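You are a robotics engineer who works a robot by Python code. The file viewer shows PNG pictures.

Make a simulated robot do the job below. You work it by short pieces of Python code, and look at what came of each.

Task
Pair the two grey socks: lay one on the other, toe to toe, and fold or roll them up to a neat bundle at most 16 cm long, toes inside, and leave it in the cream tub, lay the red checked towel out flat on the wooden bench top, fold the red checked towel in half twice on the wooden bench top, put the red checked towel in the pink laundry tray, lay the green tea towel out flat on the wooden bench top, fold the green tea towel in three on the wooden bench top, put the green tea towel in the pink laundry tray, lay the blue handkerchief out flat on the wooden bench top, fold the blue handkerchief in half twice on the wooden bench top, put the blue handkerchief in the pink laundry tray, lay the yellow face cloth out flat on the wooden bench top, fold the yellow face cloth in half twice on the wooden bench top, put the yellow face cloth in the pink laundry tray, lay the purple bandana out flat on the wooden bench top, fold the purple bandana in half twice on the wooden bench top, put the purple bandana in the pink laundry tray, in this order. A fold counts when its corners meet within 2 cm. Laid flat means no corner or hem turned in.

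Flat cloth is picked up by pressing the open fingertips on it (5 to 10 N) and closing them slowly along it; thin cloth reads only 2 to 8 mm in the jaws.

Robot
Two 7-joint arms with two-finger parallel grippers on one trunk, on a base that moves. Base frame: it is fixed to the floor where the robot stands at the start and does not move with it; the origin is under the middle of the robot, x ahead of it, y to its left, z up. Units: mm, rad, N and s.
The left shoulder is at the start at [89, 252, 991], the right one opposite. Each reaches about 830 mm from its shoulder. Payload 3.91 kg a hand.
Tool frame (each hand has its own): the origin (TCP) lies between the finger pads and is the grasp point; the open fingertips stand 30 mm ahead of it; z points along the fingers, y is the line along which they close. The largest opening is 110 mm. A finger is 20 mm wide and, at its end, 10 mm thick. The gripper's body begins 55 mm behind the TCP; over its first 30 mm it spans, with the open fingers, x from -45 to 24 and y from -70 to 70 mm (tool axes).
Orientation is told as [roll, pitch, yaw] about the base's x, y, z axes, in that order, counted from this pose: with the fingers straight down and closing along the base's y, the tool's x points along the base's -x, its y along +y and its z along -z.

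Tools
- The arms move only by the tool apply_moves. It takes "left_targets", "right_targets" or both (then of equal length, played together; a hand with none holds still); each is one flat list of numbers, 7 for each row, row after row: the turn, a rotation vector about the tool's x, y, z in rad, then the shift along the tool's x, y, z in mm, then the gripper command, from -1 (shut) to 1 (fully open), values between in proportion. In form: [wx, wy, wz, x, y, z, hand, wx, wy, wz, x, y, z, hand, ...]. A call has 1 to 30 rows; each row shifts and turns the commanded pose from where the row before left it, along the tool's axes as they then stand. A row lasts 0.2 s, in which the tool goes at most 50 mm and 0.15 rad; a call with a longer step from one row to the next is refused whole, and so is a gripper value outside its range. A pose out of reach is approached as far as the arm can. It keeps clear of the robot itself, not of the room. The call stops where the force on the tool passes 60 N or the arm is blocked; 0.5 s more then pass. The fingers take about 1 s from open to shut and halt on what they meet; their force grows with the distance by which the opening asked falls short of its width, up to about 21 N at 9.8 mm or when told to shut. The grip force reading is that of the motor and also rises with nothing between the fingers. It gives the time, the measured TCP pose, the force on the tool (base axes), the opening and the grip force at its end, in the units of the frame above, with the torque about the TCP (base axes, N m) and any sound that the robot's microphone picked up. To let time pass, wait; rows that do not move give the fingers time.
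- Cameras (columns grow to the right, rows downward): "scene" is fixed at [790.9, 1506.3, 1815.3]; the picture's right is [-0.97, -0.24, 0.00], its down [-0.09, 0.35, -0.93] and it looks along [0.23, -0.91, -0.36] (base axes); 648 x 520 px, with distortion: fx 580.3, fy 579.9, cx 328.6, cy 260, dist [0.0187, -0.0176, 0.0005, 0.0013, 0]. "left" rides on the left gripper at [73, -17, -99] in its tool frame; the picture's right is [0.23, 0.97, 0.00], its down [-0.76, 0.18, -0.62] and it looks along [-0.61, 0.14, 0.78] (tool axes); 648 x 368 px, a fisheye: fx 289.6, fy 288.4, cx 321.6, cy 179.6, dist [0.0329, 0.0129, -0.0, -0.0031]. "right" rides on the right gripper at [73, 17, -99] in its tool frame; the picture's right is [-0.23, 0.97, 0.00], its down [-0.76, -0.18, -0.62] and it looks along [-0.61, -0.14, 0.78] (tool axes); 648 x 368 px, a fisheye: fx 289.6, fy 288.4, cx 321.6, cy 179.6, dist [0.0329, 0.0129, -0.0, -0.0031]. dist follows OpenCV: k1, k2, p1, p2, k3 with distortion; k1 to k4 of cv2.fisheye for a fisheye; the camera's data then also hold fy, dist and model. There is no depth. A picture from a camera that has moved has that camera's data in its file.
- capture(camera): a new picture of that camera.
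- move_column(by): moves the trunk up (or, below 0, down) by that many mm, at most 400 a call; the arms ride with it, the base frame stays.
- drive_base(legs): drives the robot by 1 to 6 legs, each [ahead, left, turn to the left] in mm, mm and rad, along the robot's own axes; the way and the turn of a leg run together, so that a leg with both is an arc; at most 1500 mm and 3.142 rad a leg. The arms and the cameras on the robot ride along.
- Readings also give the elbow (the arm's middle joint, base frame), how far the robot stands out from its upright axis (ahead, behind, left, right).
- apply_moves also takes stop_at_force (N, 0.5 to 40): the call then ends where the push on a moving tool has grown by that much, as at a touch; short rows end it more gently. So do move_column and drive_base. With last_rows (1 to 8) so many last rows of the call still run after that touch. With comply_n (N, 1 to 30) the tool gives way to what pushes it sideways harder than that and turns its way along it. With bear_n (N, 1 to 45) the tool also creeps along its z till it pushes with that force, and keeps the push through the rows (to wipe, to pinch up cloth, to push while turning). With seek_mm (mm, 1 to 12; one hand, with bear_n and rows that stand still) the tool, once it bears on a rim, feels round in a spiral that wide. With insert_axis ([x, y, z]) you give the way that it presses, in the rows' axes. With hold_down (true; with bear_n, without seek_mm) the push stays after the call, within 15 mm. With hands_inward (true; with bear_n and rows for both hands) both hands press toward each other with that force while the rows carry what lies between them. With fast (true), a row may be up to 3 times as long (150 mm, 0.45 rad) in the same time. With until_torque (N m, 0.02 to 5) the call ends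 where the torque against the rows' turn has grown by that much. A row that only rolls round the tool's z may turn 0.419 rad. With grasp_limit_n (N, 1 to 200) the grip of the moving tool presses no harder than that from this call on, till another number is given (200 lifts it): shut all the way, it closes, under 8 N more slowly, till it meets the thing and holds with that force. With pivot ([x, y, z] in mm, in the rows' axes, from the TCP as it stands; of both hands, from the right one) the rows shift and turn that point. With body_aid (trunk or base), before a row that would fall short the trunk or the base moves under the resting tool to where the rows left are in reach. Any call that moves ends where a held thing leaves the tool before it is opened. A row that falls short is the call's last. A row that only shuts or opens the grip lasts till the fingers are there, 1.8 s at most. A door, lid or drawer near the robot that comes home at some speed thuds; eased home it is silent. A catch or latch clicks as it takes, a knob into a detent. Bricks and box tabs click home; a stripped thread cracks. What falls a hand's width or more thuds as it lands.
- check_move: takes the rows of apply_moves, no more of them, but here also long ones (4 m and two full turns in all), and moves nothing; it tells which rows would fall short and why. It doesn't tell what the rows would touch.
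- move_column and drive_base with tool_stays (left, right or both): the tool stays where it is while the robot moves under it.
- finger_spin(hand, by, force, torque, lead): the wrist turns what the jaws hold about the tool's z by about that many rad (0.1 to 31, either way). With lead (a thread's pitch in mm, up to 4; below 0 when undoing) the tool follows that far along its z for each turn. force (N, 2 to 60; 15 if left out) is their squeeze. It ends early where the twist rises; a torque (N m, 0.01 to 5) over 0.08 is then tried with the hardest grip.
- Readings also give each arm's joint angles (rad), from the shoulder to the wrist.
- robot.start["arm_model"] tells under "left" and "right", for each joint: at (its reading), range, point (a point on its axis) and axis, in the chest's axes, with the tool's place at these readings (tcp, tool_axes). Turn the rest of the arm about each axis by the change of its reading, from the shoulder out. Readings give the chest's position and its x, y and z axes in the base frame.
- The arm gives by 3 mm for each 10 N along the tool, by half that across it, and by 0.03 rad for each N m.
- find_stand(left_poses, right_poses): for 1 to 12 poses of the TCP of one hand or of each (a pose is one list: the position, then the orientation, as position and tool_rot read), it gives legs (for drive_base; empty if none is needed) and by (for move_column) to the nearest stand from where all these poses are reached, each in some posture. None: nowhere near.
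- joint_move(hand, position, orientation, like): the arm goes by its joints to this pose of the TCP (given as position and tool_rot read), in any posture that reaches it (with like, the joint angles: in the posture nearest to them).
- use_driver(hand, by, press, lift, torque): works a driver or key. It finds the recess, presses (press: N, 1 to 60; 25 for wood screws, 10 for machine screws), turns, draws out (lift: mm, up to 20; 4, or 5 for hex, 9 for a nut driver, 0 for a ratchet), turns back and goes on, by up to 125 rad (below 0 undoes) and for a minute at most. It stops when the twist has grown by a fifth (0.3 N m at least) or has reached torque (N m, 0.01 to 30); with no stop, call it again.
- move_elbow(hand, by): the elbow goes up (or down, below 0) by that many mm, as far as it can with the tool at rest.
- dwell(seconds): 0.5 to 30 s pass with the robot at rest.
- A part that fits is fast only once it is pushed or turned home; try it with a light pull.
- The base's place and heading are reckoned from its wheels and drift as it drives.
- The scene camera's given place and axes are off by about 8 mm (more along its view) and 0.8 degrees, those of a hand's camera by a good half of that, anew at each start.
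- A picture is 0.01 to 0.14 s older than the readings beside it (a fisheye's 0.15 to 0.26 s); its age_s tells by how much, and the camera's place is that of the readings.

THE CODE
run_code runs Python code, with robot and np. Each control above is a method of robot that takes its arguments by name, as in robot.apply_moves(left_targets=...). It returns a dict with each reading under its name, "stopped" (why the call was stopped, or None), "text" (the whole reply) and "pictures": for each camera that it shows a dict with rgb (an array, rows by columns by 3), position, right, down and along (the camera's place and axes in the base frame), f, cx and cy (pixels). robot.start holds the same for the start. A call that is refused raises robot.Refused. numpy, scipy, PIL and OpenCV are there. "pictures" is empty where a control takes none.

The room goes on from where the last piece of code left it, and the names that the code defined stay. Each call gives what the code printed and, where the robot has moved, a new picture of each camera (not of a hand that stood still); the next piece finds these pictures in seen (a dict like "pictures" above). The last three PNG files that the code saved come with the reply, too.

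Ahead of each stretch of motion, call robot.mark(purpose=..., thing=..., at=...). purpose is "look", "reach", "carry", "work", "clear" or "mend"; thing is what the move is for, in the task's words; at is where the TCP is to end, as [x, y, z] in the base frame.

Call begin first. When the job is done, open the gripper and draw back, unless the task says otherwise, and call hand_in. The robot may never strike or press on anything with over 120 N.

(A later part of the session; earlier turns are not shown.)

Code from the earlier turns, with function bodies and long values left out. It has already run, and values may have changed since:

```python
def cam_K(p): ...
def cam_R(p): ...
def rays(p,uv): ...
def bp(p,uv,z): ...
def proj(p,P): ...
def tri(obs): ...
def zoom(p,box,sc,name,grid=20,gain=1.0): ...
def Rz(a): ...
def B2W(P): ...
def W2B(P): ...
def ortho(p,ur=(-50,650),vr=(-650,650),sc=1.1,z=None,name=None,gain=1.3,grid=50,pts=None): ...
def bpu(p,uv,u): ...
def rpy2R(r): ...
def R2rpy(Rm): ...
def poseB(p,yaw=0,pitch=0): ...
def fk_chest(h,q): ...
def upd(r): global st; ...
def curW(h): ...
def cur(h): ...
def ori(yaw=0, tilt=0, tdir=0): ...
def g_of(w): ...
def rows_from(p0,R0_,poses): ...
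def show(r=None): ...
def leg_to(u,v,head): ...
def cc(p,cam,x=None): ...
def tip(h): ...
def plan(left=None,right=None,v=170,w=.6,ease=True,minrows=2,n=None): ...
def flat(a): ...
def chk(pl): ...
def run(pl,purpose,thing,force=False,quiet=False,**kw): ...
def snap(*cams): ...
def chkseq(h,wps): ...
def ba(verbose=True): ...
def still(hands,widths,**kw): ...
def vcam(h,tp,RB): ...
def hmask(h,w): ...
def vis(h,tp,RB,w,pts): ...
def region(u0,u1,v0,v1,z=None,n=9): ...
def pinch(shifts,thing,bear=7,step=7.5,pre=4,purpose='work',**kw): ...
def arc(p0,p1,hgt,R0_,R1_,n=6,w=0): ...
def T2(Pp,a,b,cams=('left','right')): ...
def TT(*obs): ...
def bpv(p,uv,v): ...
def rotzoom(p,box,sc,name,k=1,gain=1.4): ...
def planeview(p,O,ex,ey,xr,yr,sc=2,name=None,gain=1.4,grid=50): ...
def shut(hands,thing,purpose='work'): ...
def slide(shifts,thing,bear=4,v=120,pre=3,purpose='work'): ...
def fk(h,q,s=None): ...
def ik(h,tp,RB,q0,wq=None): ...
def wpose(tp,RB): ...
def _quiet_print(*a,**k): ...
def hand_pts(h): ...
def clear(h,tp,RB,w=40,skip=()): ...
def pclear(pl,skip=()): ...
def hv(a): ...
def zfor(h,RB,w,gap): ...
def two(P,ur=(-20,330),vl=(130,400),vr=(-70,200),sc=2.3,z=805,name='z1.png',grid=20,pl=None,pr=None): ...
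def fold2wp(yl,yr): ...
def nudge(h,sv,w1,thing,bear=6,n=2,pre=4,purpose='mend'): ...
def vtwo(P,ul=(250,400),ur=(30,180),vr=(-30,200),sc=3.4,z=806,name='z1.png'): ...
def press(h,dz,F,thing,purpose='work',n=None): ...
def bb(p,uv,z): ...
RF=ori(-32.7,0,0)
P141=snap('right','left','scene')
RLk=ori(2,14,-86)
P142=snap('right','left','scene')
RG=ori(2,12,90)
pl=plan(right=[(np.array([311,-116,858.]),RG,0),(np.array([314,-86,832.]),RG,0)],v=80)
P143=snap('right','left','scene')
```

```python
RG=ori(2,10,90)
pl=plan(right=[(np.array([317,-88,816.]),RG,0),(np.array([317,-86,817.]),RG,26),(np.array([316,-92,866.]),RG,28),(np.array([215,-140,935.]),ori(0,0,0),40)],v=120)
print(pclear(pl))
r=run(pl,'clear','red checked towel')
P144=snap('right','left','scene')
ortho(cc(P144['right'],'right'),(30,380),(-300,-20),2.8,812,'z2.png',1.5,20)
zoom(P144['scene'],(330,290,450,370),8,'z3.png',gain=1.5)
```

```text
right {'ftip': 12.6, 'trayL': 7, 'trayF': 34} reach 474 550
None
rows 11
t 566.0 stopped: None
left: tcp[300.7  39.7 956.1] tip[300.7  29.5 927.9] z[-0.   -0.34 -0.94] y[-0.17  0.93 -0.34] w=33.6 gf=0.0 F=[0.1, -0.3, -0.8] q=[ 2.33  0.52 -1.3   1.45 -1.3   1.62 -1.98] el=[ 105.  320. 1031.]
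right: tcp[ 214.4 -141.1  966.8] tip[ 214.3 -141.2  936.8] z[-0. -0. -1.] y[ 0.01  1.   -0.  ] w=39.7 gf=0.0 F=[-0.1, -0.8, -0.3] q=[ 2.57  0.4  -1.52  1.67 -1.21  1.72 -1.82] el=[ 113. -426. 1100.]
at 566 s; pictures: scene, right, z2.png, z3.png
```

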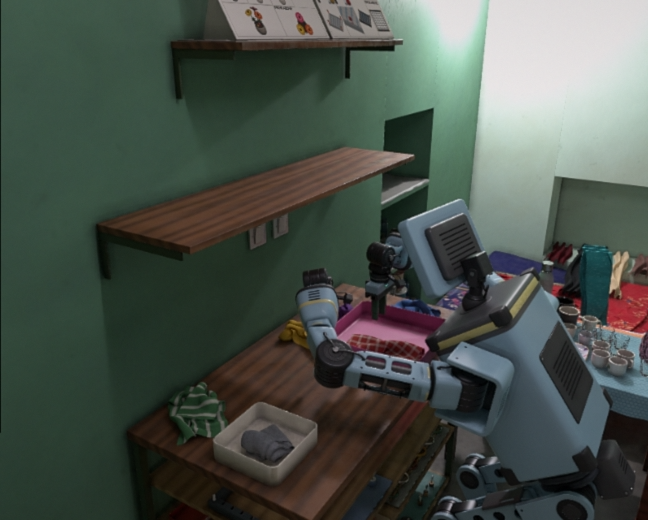

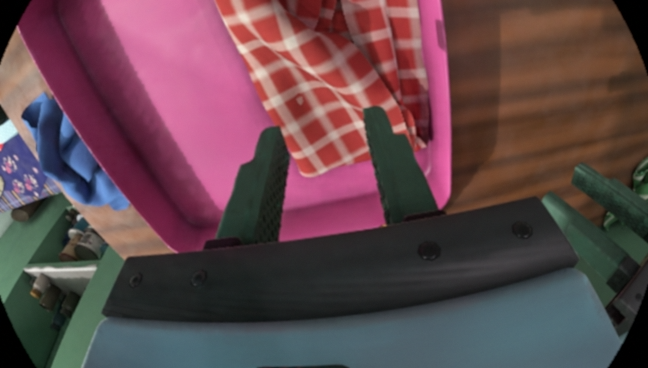

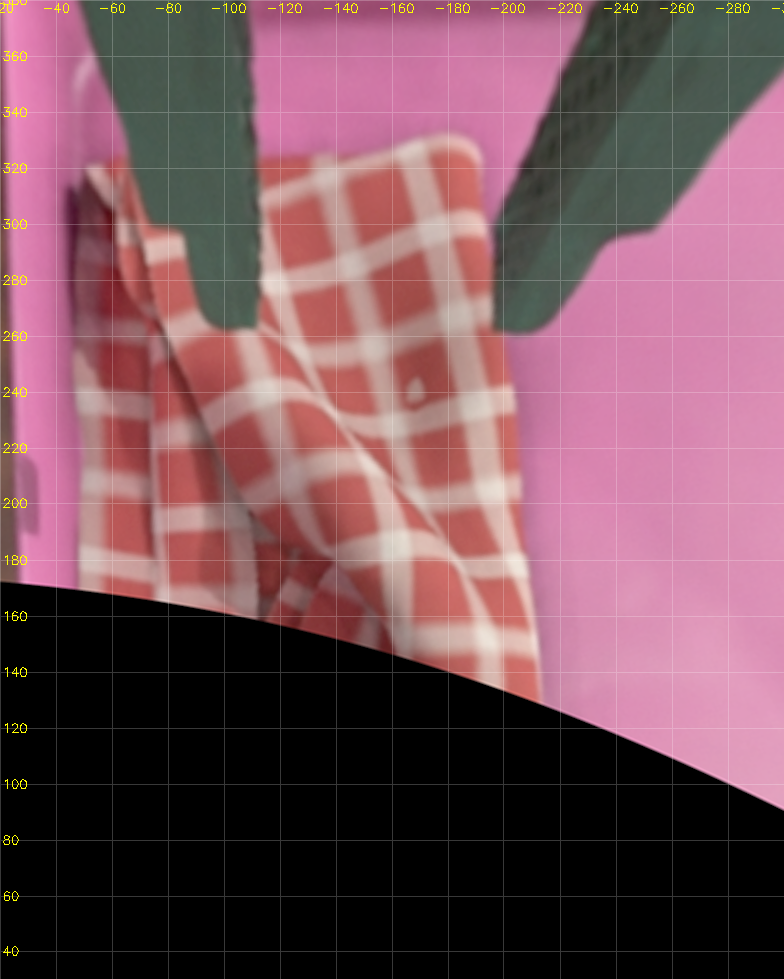

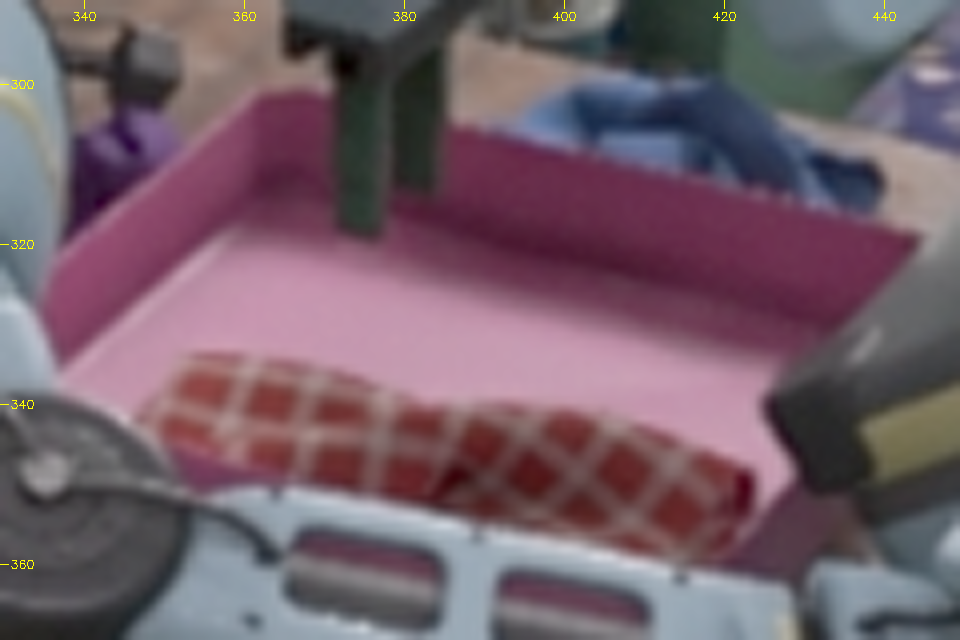

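```python
pl=plan(right=[(np.array([112,-165,925.]),ori(0,0,0),50)],v=150)
r=run(pl,'mend','red checked towel')
P145=snap('right','left','scene')
ortho(cc(P145['right'],'right'),(20,300),(-300,-20),3.4,812,'z2.png',1.5,20)
zoom(P145['right'],(200,0,480,220),3.4,'z1.png',gain=1.3)
```

```text
rows 6
t 567.7 stopped: None
left: tcp[300.8  39.6 956.1] tip[300.7  29.4 927.9] z[-0.   -0.34 -0.94] y[-0.17  0.93 -0.34] w=33.6 gf=0.0 F=[0.6, 1.2, -0.2] q=[ 2.32  0.52 -1.31  1.45 -1.3   1.62 -1.99] el=[ 105.  321. 1033.]
right: tcp[ 113.2 -163.1  954. ] tip[ 113.1 -163.2  924. ] z[-0. -0. -1.] y[-0.  1. -0.] w=49.7 gf=0.1 F=[0.2, -0.4, 0.3] q=[ 2.6   0.54 -1.49  2.08 -1.13  1.64 -1.56] el=[  92. -469. 1109.]
at 568 s; pictures: scene, right, z2.png, z1.png
```

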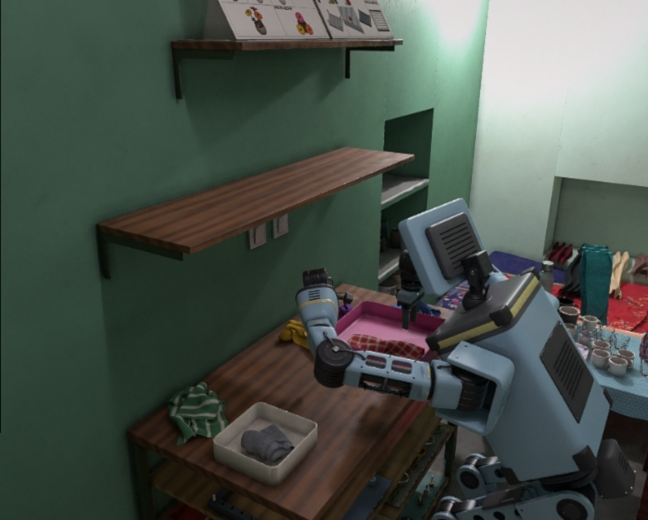

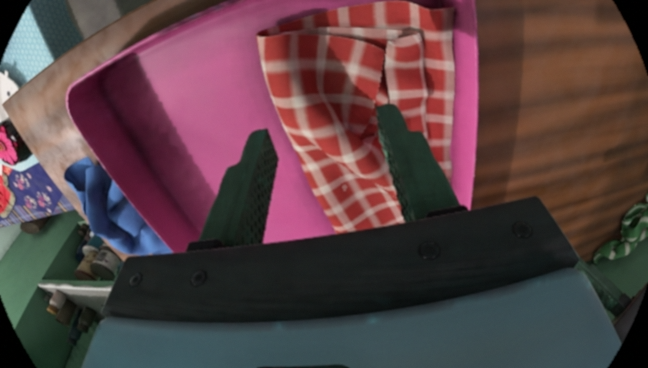

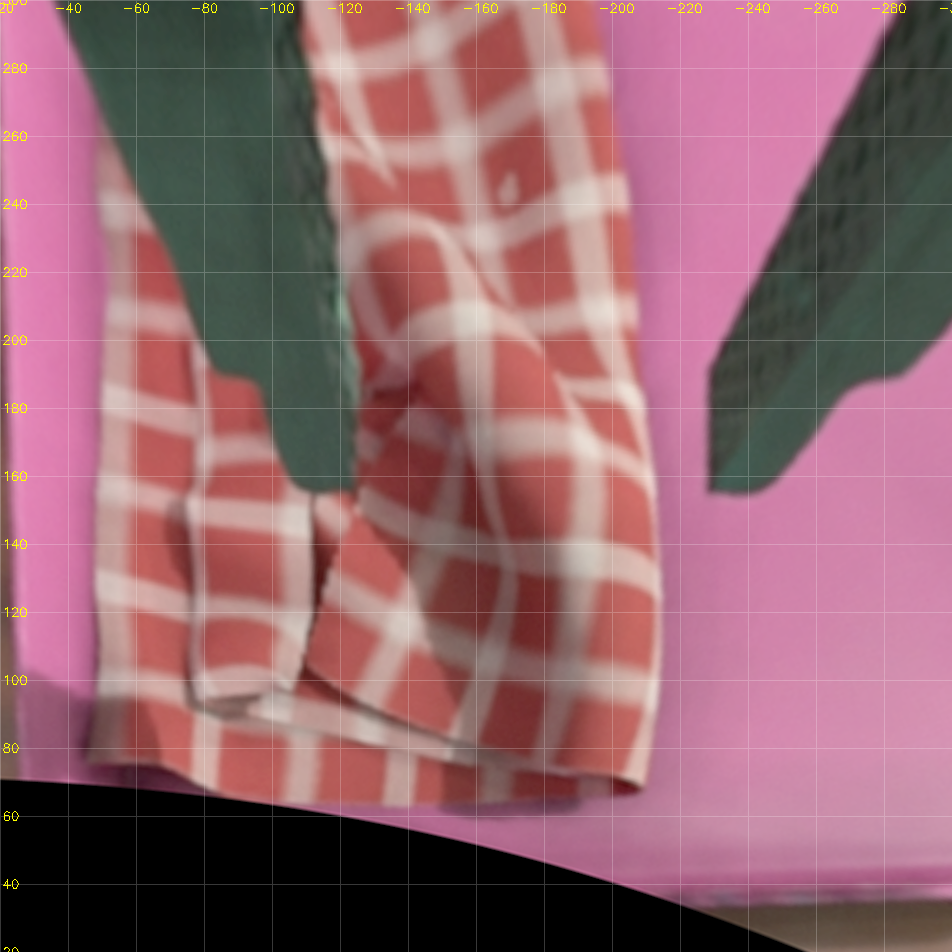

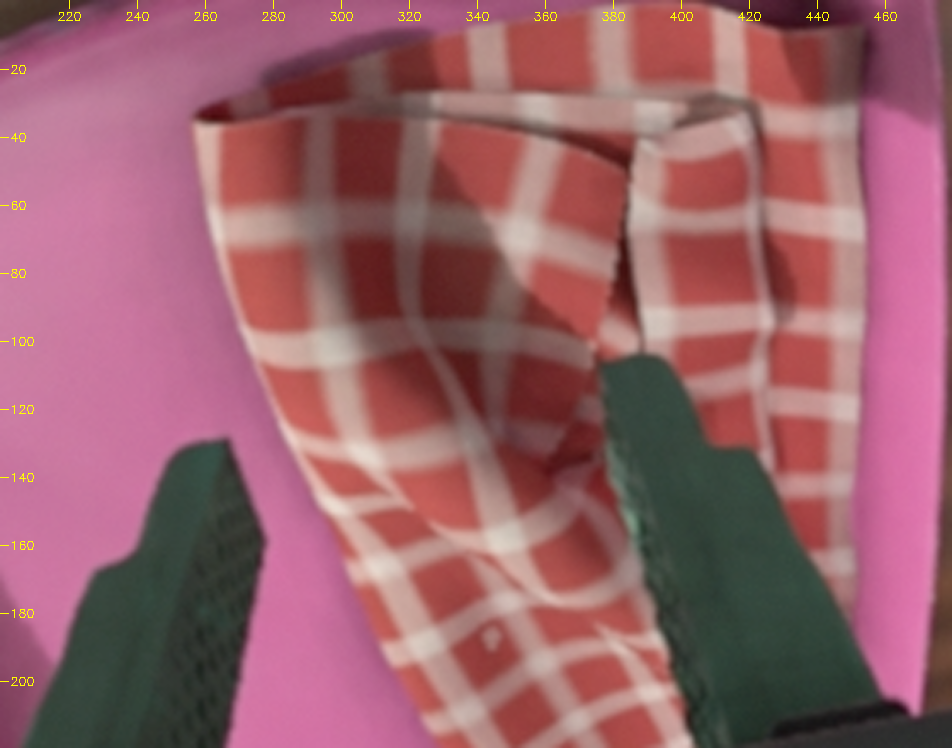

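```python
RS=ori(0,8,90)
pl=plan(right=[(np.array([104,-140,858.]),RS,0)],v=120)
r=run(pl,'mend','red checked towel')
P146=snap('right')
ortho(cc(P146['right'],'right'),(40,260),(-240,-30),4.4,812,'z2.png',1.5,20)
zoom(P146['right'],(260,20,540,240),3.4,'z1.png',gain=1.3)
```

```text
rows 5
t 569.1 stopped: None
left: tcp[300.8  39.8 956.3] tip[300.8  29.5 928.1] z[-0.   -0.34 -0.94] y[-0.17  0.93 -0.34] w=33.6 gf=0.1 F=[0.4, 0.2, -0.1] q=[ 2.33  0.52 -1.31  1.45 -1.3   1.62 -1.98] el=[ 105.  321. 1033.]
right: tcp[ 103.1 -144.   888.7] tip[ 103.  -139.8  859. ] z[-0.    0.14 -0.99] y[-0.    0.99  0.14] w=0.0 gf=16.4 F=[-0.4, 0.0, -0.1] q=[ 2.47  0.58 -1.54  2.22 -1.3   1.44 -1.49] el=[  97. -483. 1066.]
at 569 s; pictures: scene, right, z2.png, z1.png
```

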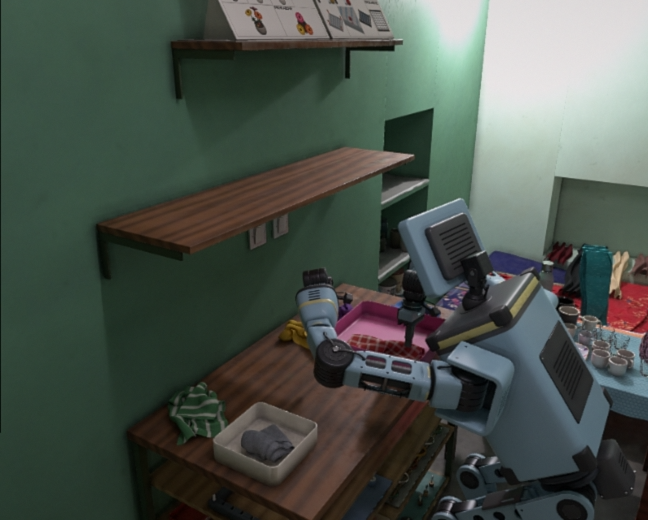

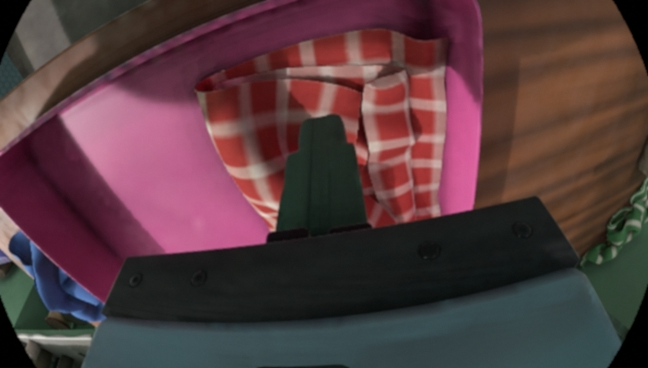

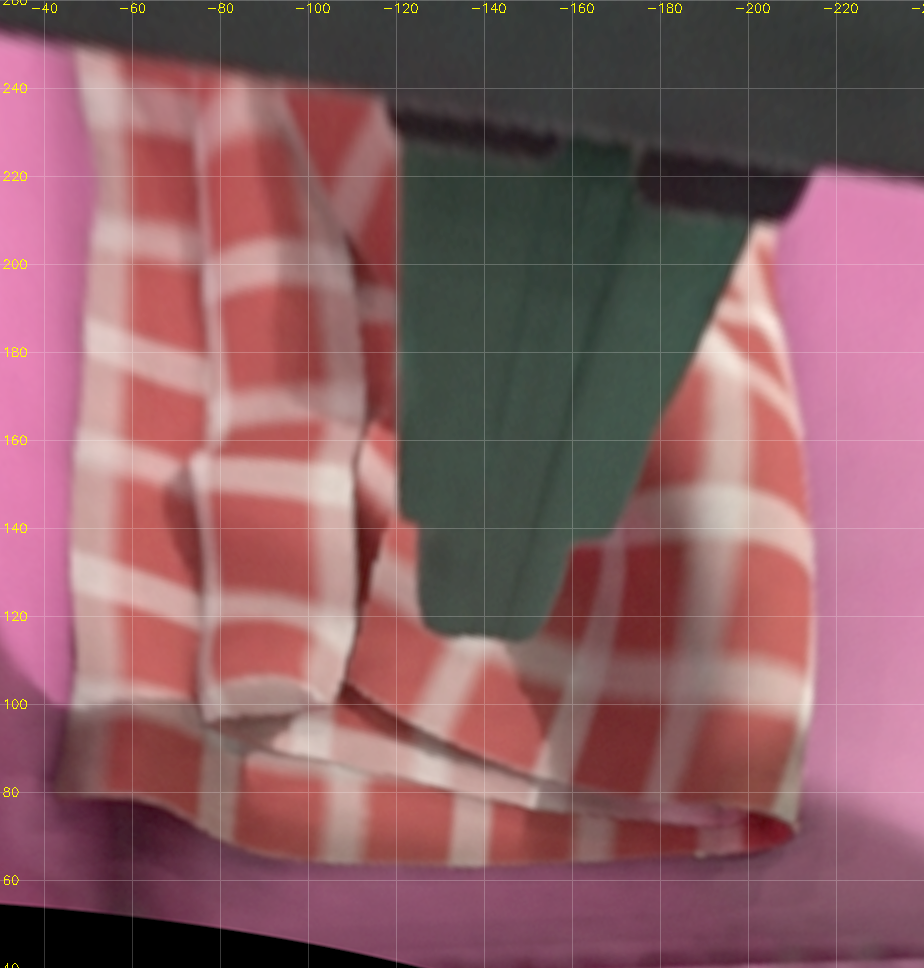

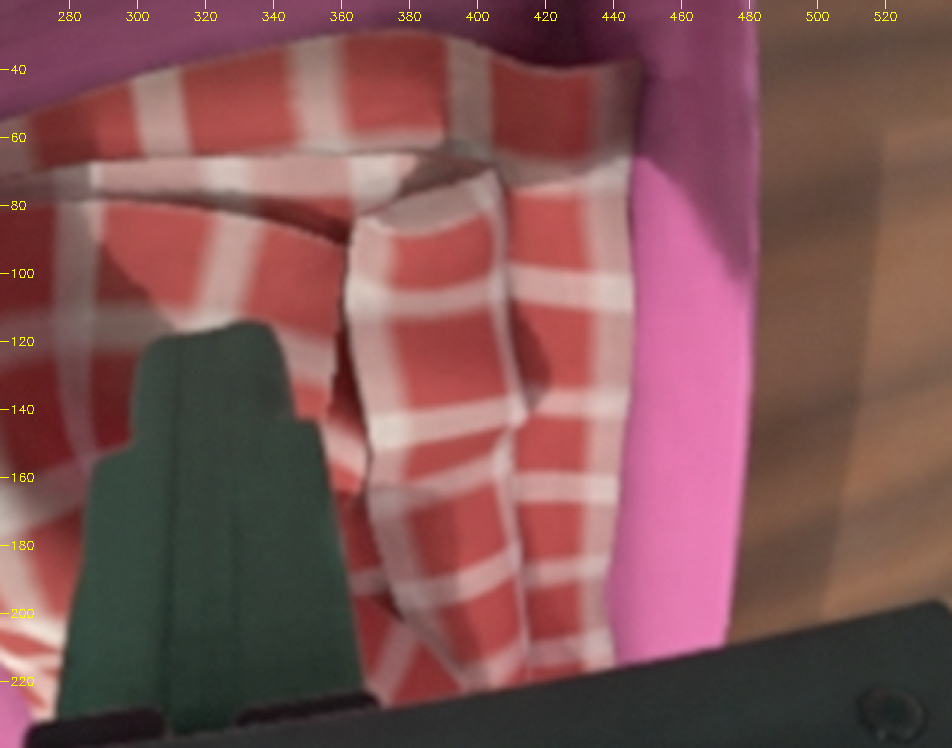

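```python
RS=ori(0,10,90)
pl=plan(right=[(np.array([112,-126,830.]),RS,0),(np.array([112,-124,815.]),RS,0),(np.array([108,-100,814.]),RS,0),(np.array([102,-72,814.]),RS,0)],v=60)
print(pclear(pl))
r=run(pl,'mend','red checked towel')
P147=snap('right')
pl=plan(right=[(np.array([102,-74,835.]),RS,0),(np.array([100,-110,862.]),RS,30)],v=90)
r=run(pl,'mend','red checked towel')
P148=snap('right')
ortho(cc(P148['right'],'right'),(40,260),(-240,-30),4.4,812,'z2.png',1.5,20)
zoom(P148['right'],(200,20,480,240),3.4,'z1.png',gain=1.3)
zoom(P147['right'],(160,20,440,240),3.4,'z3.png',gain=1.3)
```

```text
right {'ftip': 11.3, 'trayN': 45, 'trayL': 7} reach 344 365
None
rows 10
t 571.5 stopped: None
left: tcp[300.7  39.5 956.2] tip[300.7  29.2 928. ] z[-0.   -0.34 -0.94] y[-0.17  0.93 -0.34] w=33.6 gf=0.0 F=[-0.1, 0.3, 0.1] q=[ 2.33  0.52 -1.31  1.45 -1.3   1.62 -1.98] el=[ 106.  322. 1032.]
right: tcp[103.5 -78.4 844.8] tip[103.6 -73.2 815.3] z[ 0.01  0.17 -0.98] y[0.   0.98 0.17] w=0.0 gf=16.3 F=[0.7, -0.8, -0.2] q=[ 2.39  0.38 -1.61  2.13 -1.45  1.34 -1.37] el=[ 132. -418. 1045.]
rows 6
t 573.2 stopped: None
left: tcp[300.7  39.8 956. ] tip[300.7  29.6 927.8] z[-0.   -0.34 -0.94] y[-0.17  0.93 -0.34] w=33.6 gf=0.0 F=[-0.2, -0.1, -0.3] q=[ 2.33  0.52 -1.31  1.45 -1.3   1.62 -1.98] el=[ 106.  321. 1034.]
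right: tcp[  97.9 -114.3  890.1] tip[  97.9 -109.   860.6] z[-0.    0.18 -0.98] y[0.   0.98 0.18] w=29.8 gf=0.0 F=[-0.1, -0.4, 0.0] q=[ 2.46  0.5  -1.52  2.19 -1.32  1.4  -1.43] el=[ 114. -459. 1064.]
at 573 s; pictures: scene, right, z2.png, z1.png, z3.png
```

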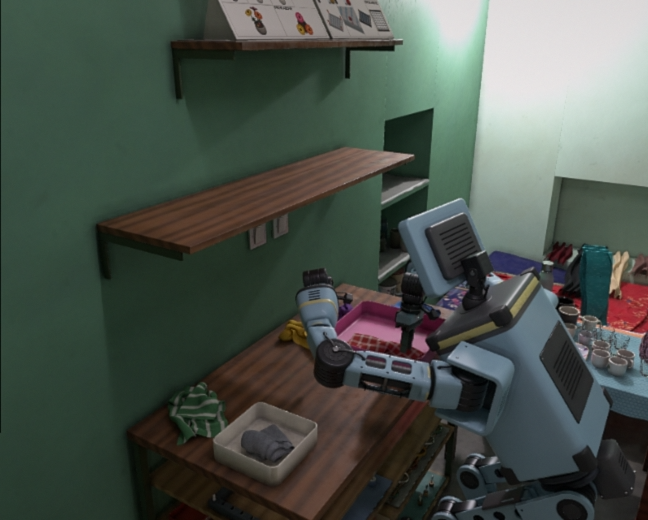

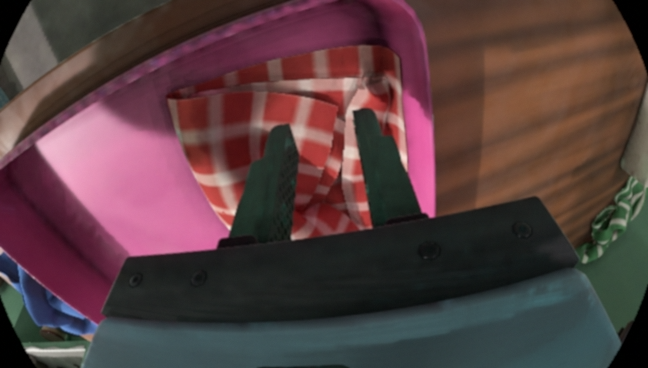

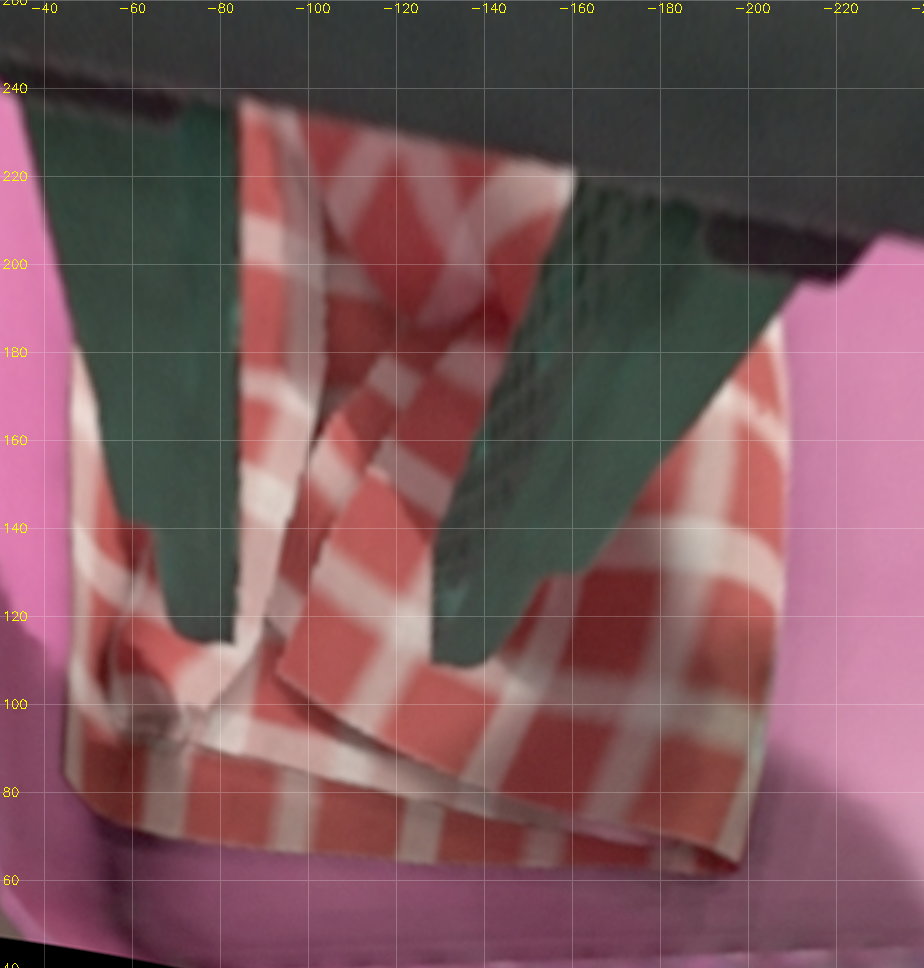

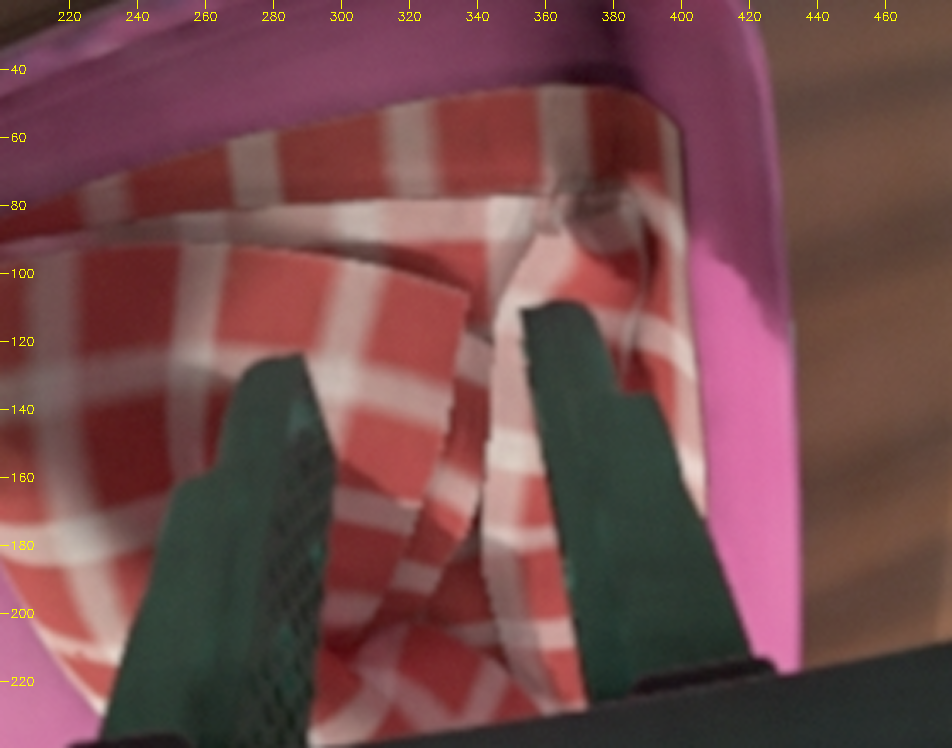

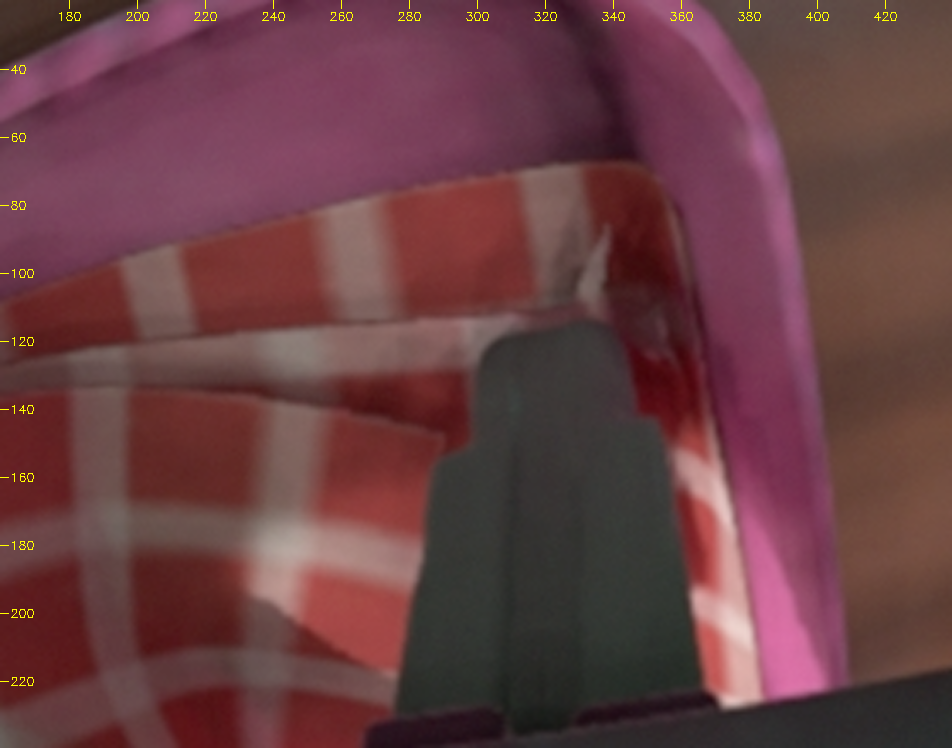

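```python
RH=ori(-50,8,90)
pl=plan(right=[(np.array([190,-112,895.]),ori(-20,8,90),36),(np.array([302,-100,872.]),RH,40)],v=170,w=.7)
print(pclear(pl))
r=run(pl,'mend','red checked towel')
P149=snap('right','left')
ortho(cc(P149['right'],'right'),(220,390),(-220,-20),4.6,815,'z2.png',1.5,20)
ortho(cc(P149['left'],'left'),(220,390),(-220,-20),4.6,815,'z3.png',1.5,20)
zoom(P149['right'],(200,0,480,220),3.4,'z1.png',gain=1.3)
```

```text
right {'trayN': 53, 'trayL': 26, 'trayF': 53} reach 357 538
None
rows 9
t 575.6 stopped: None
left: tcp[300.7  39.7 956.2] tip[300.7  29.5 928. ] z[-0.   -0.34 -0.94] y[-0.17  0.93 -0.34] w=33.6 gf=0.1 F=[-0.8, 0.0, 0.3] q=[ 2.33  0.52 -1.31  1.45 -1.3   1.62 -1.98] el=[ 105.  323. 1033.]
right: tcp[ 303.1 -104.8  902.3] tip[ 303.  -100.7  872.6] z[-0.    0.14 -0.99] y[0.76 0.64 0.09] w=40.2 gf=0.0 F=[0.3, 0.7, 0.1] q=[ 2.45  0.28 -1.62  1.35 -1.28  1.51 -1.19] el=[ 133. -387. 1066.]
at 576 s; pictures: scene, right, z2.png, z3.png, z1.png
```

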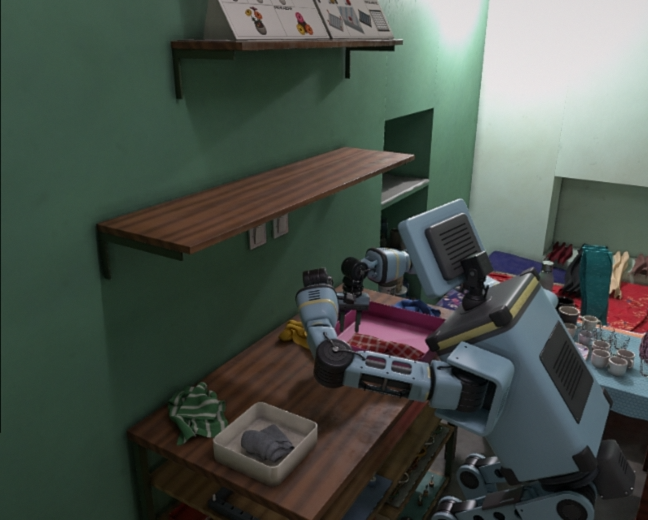

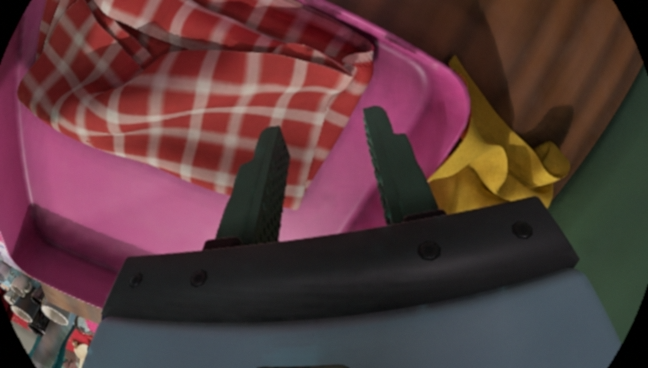

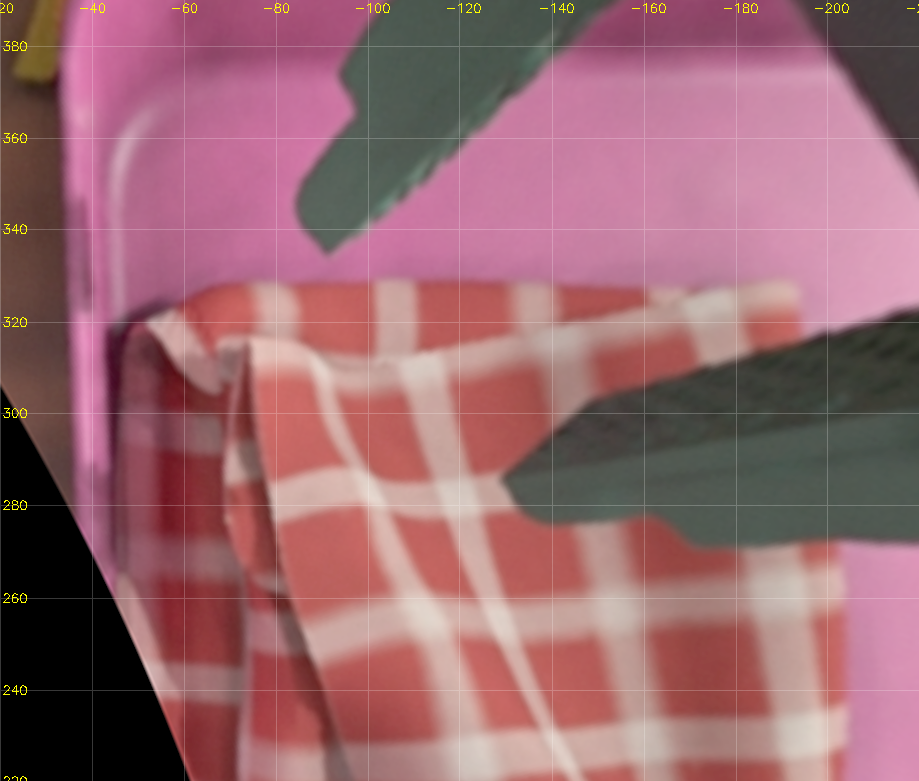

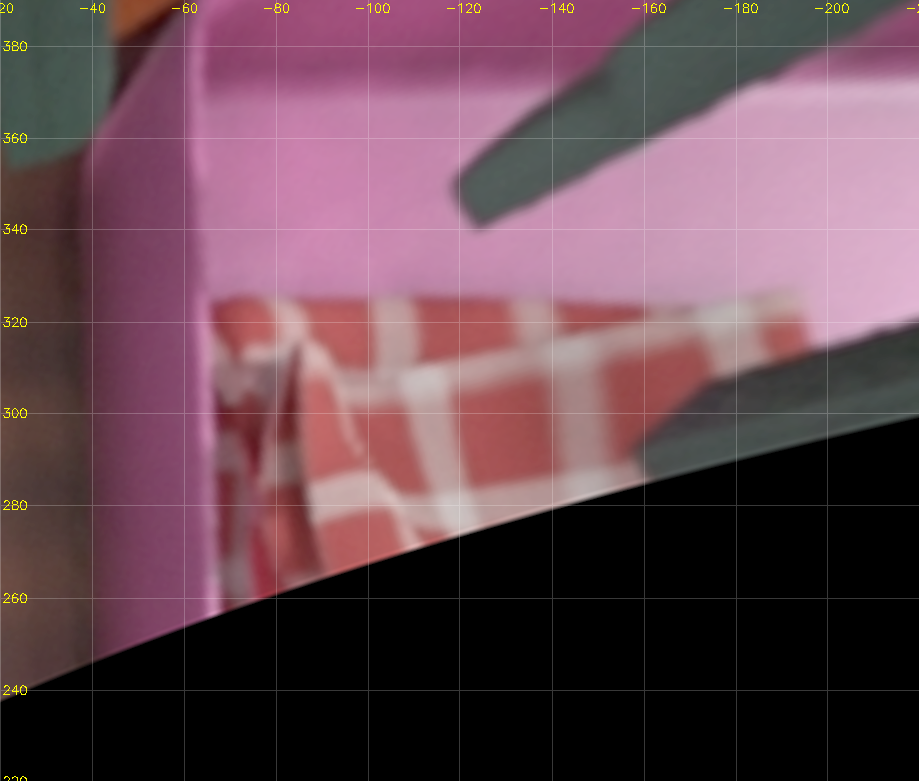

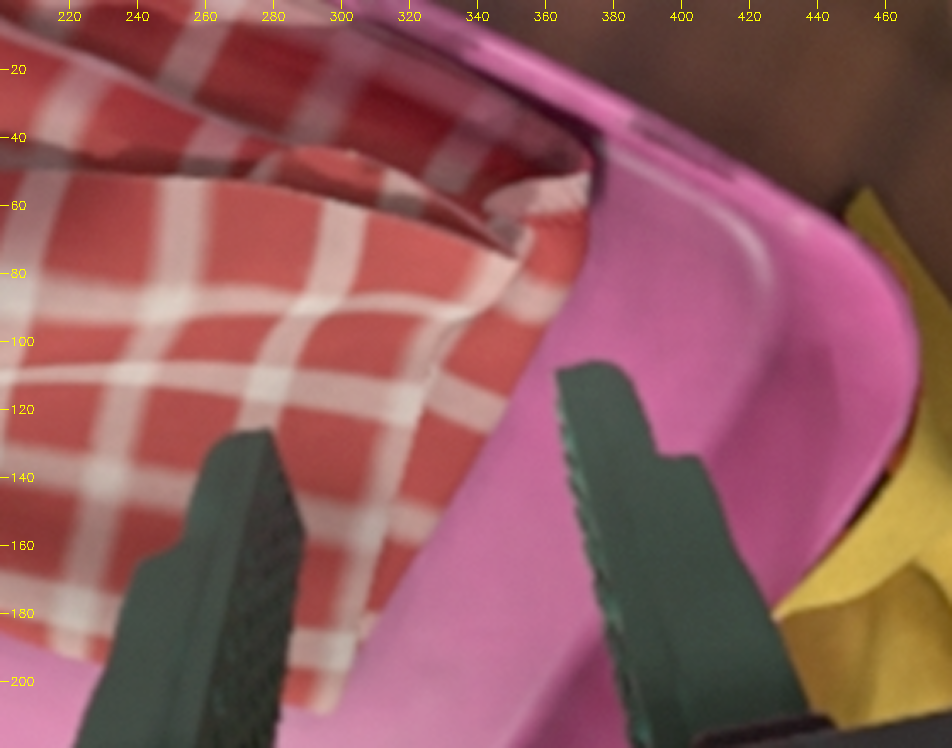

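```python
pl=plan(right=[(np.array([300,-82,846.]),RH,30),(np.array([300,-81,819.]),RH,30)],v=90)
print(pclear(pl))
r=run(pl,'mend','red checked towel',quiet=True)
shut(['right'],'red checked towel','mend')
pl=plan(right=[(np.array([298,-110,870.]),ori(-40,4,90),0),(np.array([292,-190,915.]),ori(-15,0,0),0)],v=110)
r=run(pl,'mend','red checked towel')
P150=snap('right','left','scene')
zoom(P150['right'],(200,0,480,220),3.4,'z1.png',gain=1.3)
zoom(P150['scene'],(330,290,450,370),8,'z3.png',gain=1.5)
```

```text
right {'ftip': 14.7, 'trayL': 3, 'trayF': 46} reach 536 539
None
t 578.6 stopped: None
left: tcp[300.8  39.6 956.1] tip[300.7  29.4 927.9] z[-0.   -0.34 -0.94] y[-0.17  0.93 -0.34] w=33.6 gf=0.1 F=[-0.2, 0.5, 0.5] q=[ 2.33  0.52 -1.31  1.45 -1.3   1.62 -1.98] el=[ 107.  323. 1034.]
right: tcp[300.1 -85.1 846.2] tip[300.1 -81.  816.5] z[-0.    0.14 -0.99] y[0.77 0.63 0.09] w=0.1 gf=8.2 F=[-1.2, 0.3, -0.5] q=[ 2.37  0.24 -1.68  1.37 -1.34  1.41 -1.15] el=[ 140. -374. 1042.]
rows 9
t 580.9 stopped: None
left: tcp[300.9  39.7 956.3] tip[300.8  29.4 928.1] z[-0.   -0.34 -0.94] y[-0.17  0.93 -0.34] w=33.6 gf=0.0 F=[0.4, 0.2, 0.5] q=[ 2.33  0.52 -1.3   1.45 -1.3   1.62 -1.98] el=[ 103.  321. 1033.]
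right: tcp[ 293.6 -190.   945.6] tip[ 293.7 -189.9  915.6] z[ 0.  0. -1.] y[0.26 0.97 0.  ] w=0.1 gf=8.6 F=[0.4, 0.7, -0.6] q=[ 2.55  0.44 -1.62  1.45 -1.28  1.7  -1.84] el=[ 111. -434. 1089.]
at 581 s; pictures: scene, right, z1.png, z3.png
```

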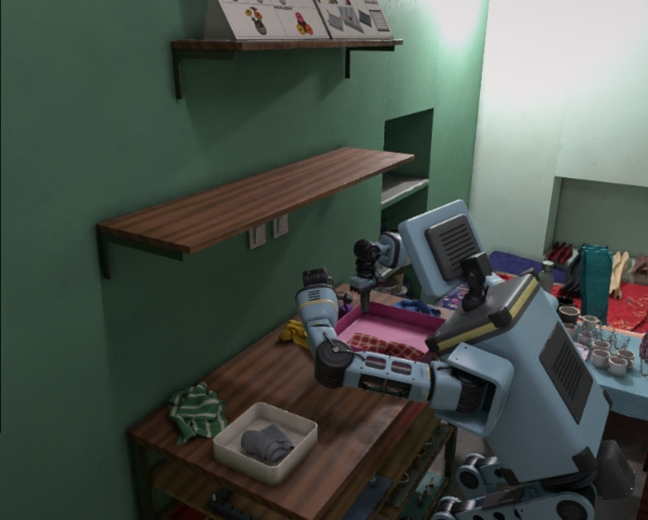

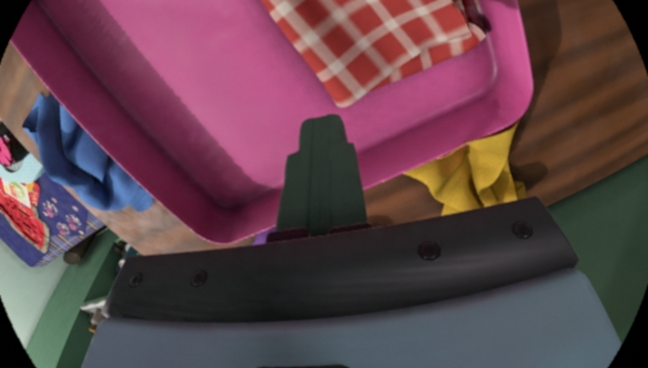

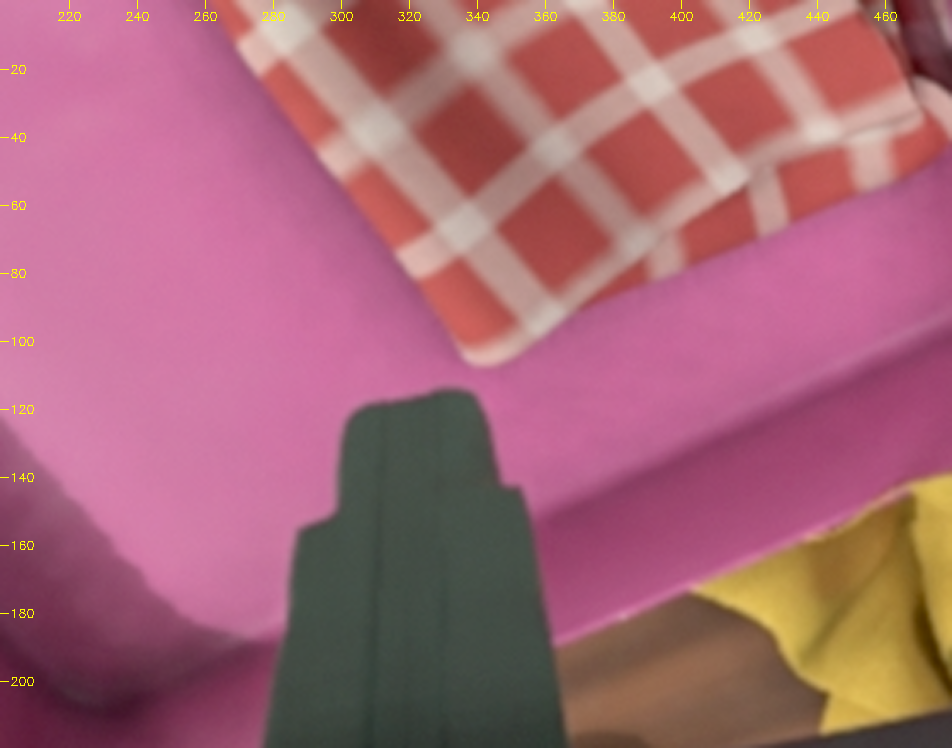

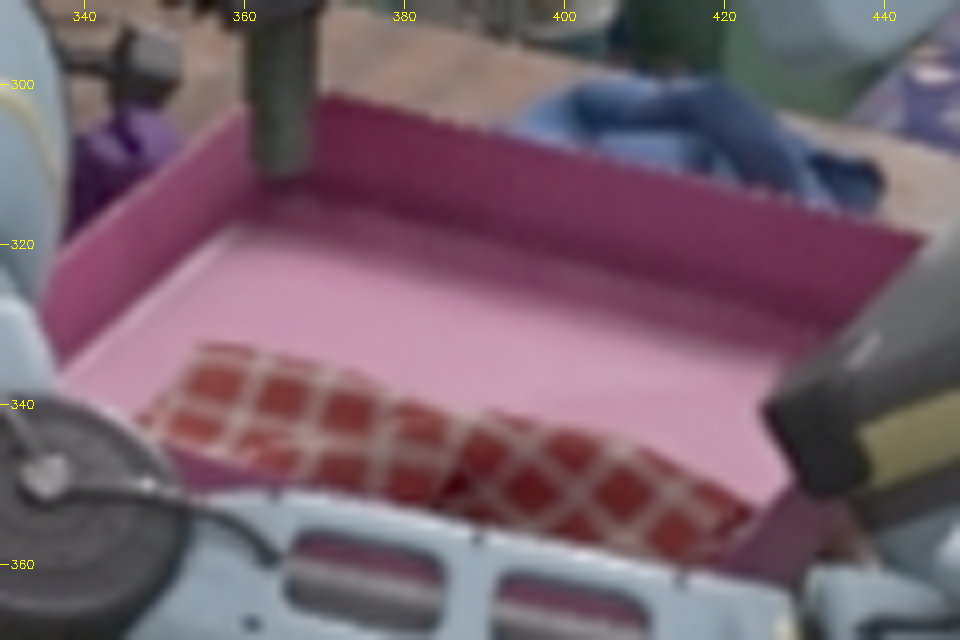

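```python
ortho(cc(P150['right'],'right'),(220,390),(-240,-20),4.4,815,'z2.png',1.5,20)
ortho(cc(P150['left'],'left'),(220,390),(-240,-20),4.4,815,'z3.png',1.5,20)
```

```text
at 581 s; pictures: z2.png, z3.png
```

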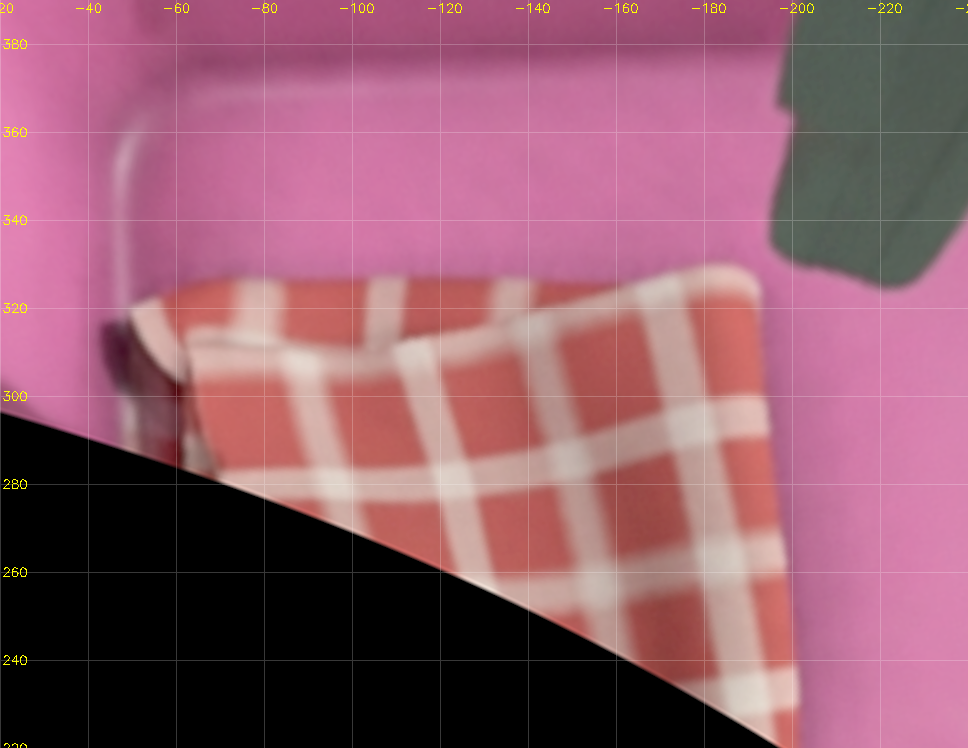

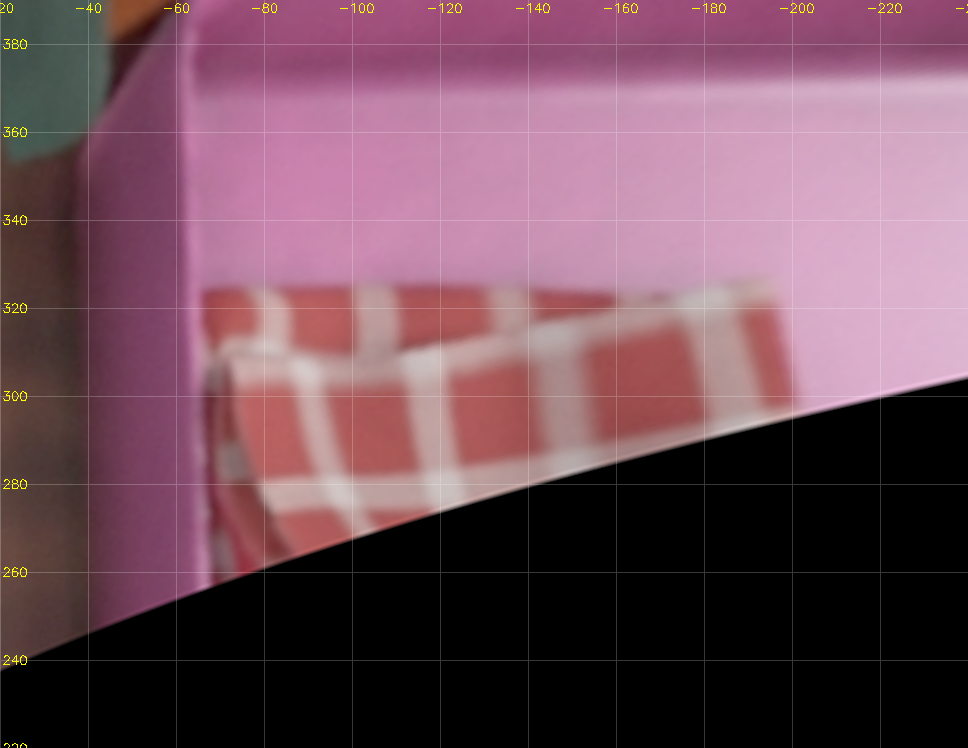

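```python
RH=ori(-88,8,0)
pl=plan(right=[(np.array([292,-110,870.]),ori(-70,6,0),42),(np.array([293,-90,836.]),RH,42),(np.array([293,-90,815.]),RH,42)],
        left=[(np.array([290,90,950.]),ori(60,10,-90),36),(np.array([285,110,950.]),ori(85,10,-90),36),(np.array([285,115,950.]),ori(100,10,-90),36)],v=130,w=.9)
print(pclear(pl))
r=run(pl,'mend','red checked towel',quiet=True)
pinch({'right':np.array([-21,-.7,-2.9])},'red checked towel',bear=3.5,pre=4,purpose='mend')
b=tip('right')
pl=plan(right=[(b+[6,-14,40],RH,0)],v=90)
r=run(pl,'mend','red checked towel')
P151=snap('right','left','scene')
zoom(P151['right'],(180,0,480,220),3.2,'z1.png',gain=1.3)
zoom(P151['scene'],(330,290,450,370),8,'z3.png',gain=1.5)
```

```text
left {} reach 506 514
right {'ftip': 9.6, 'trayL': 25, 'trayF': 56} reach 511 521
None
t 586.5 stopped: None
left: tcp[284.1 120.3 981.5] tip[284. 115. 952.] z[-0.   -0.18 -0.98] y[-0.99 -0.17  0.03] w=36.1 gf=0.1 F=[-0.3, -0.1, 0.3] q=[ 2.49  0.66 -1.46  1.5  -1.24  1.73 -0.49] el=[  77.  357. 1072.]
right: tcp[266.7 -92.4 840.2] tip[271.  -92.3 810.5] z[ 0.14  0.   -0.99] y[0.99 0.03 0.14] w=0.0 gf=4.4 F=[0.8, -0.6, 4.7] q=[ 2.47  0.26 -1.8   1.6  -1.46  1.37 -0.27] el=[ 132. -379. 1070.]
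rows 4
t 587.6 stopped: None
left: tcp[284.2 120.3 981.4] tip[284.1 115.  951.9] z[-0.   -0.18 -0.98] y[-0.99 -0.17  0.03] w=36.1 gf=0.0 F=[0.2, -0.1, -0.3] q=[ 2.49  0.66 -1.46  1.5  -1.24  1.73 -0.49] el=[  77.  357. 1072.]
right: tcp[ 274.1 -105.1  878.3] tip[ 278.1 -105.1  848.6] z[ 0.13 -0.   -0.99] y[0.99 0.04 0.13] w=0.0 gf=4.5 F=[-0.1, -0.3, 0.3] q=[ 2.52  0.28 -1.76  1.57 -1.4   1.44 -0.33] el=[ 128. -389. 1087.]
at 588 s; pictures: scene, right, left, z1.png, z3.png
```

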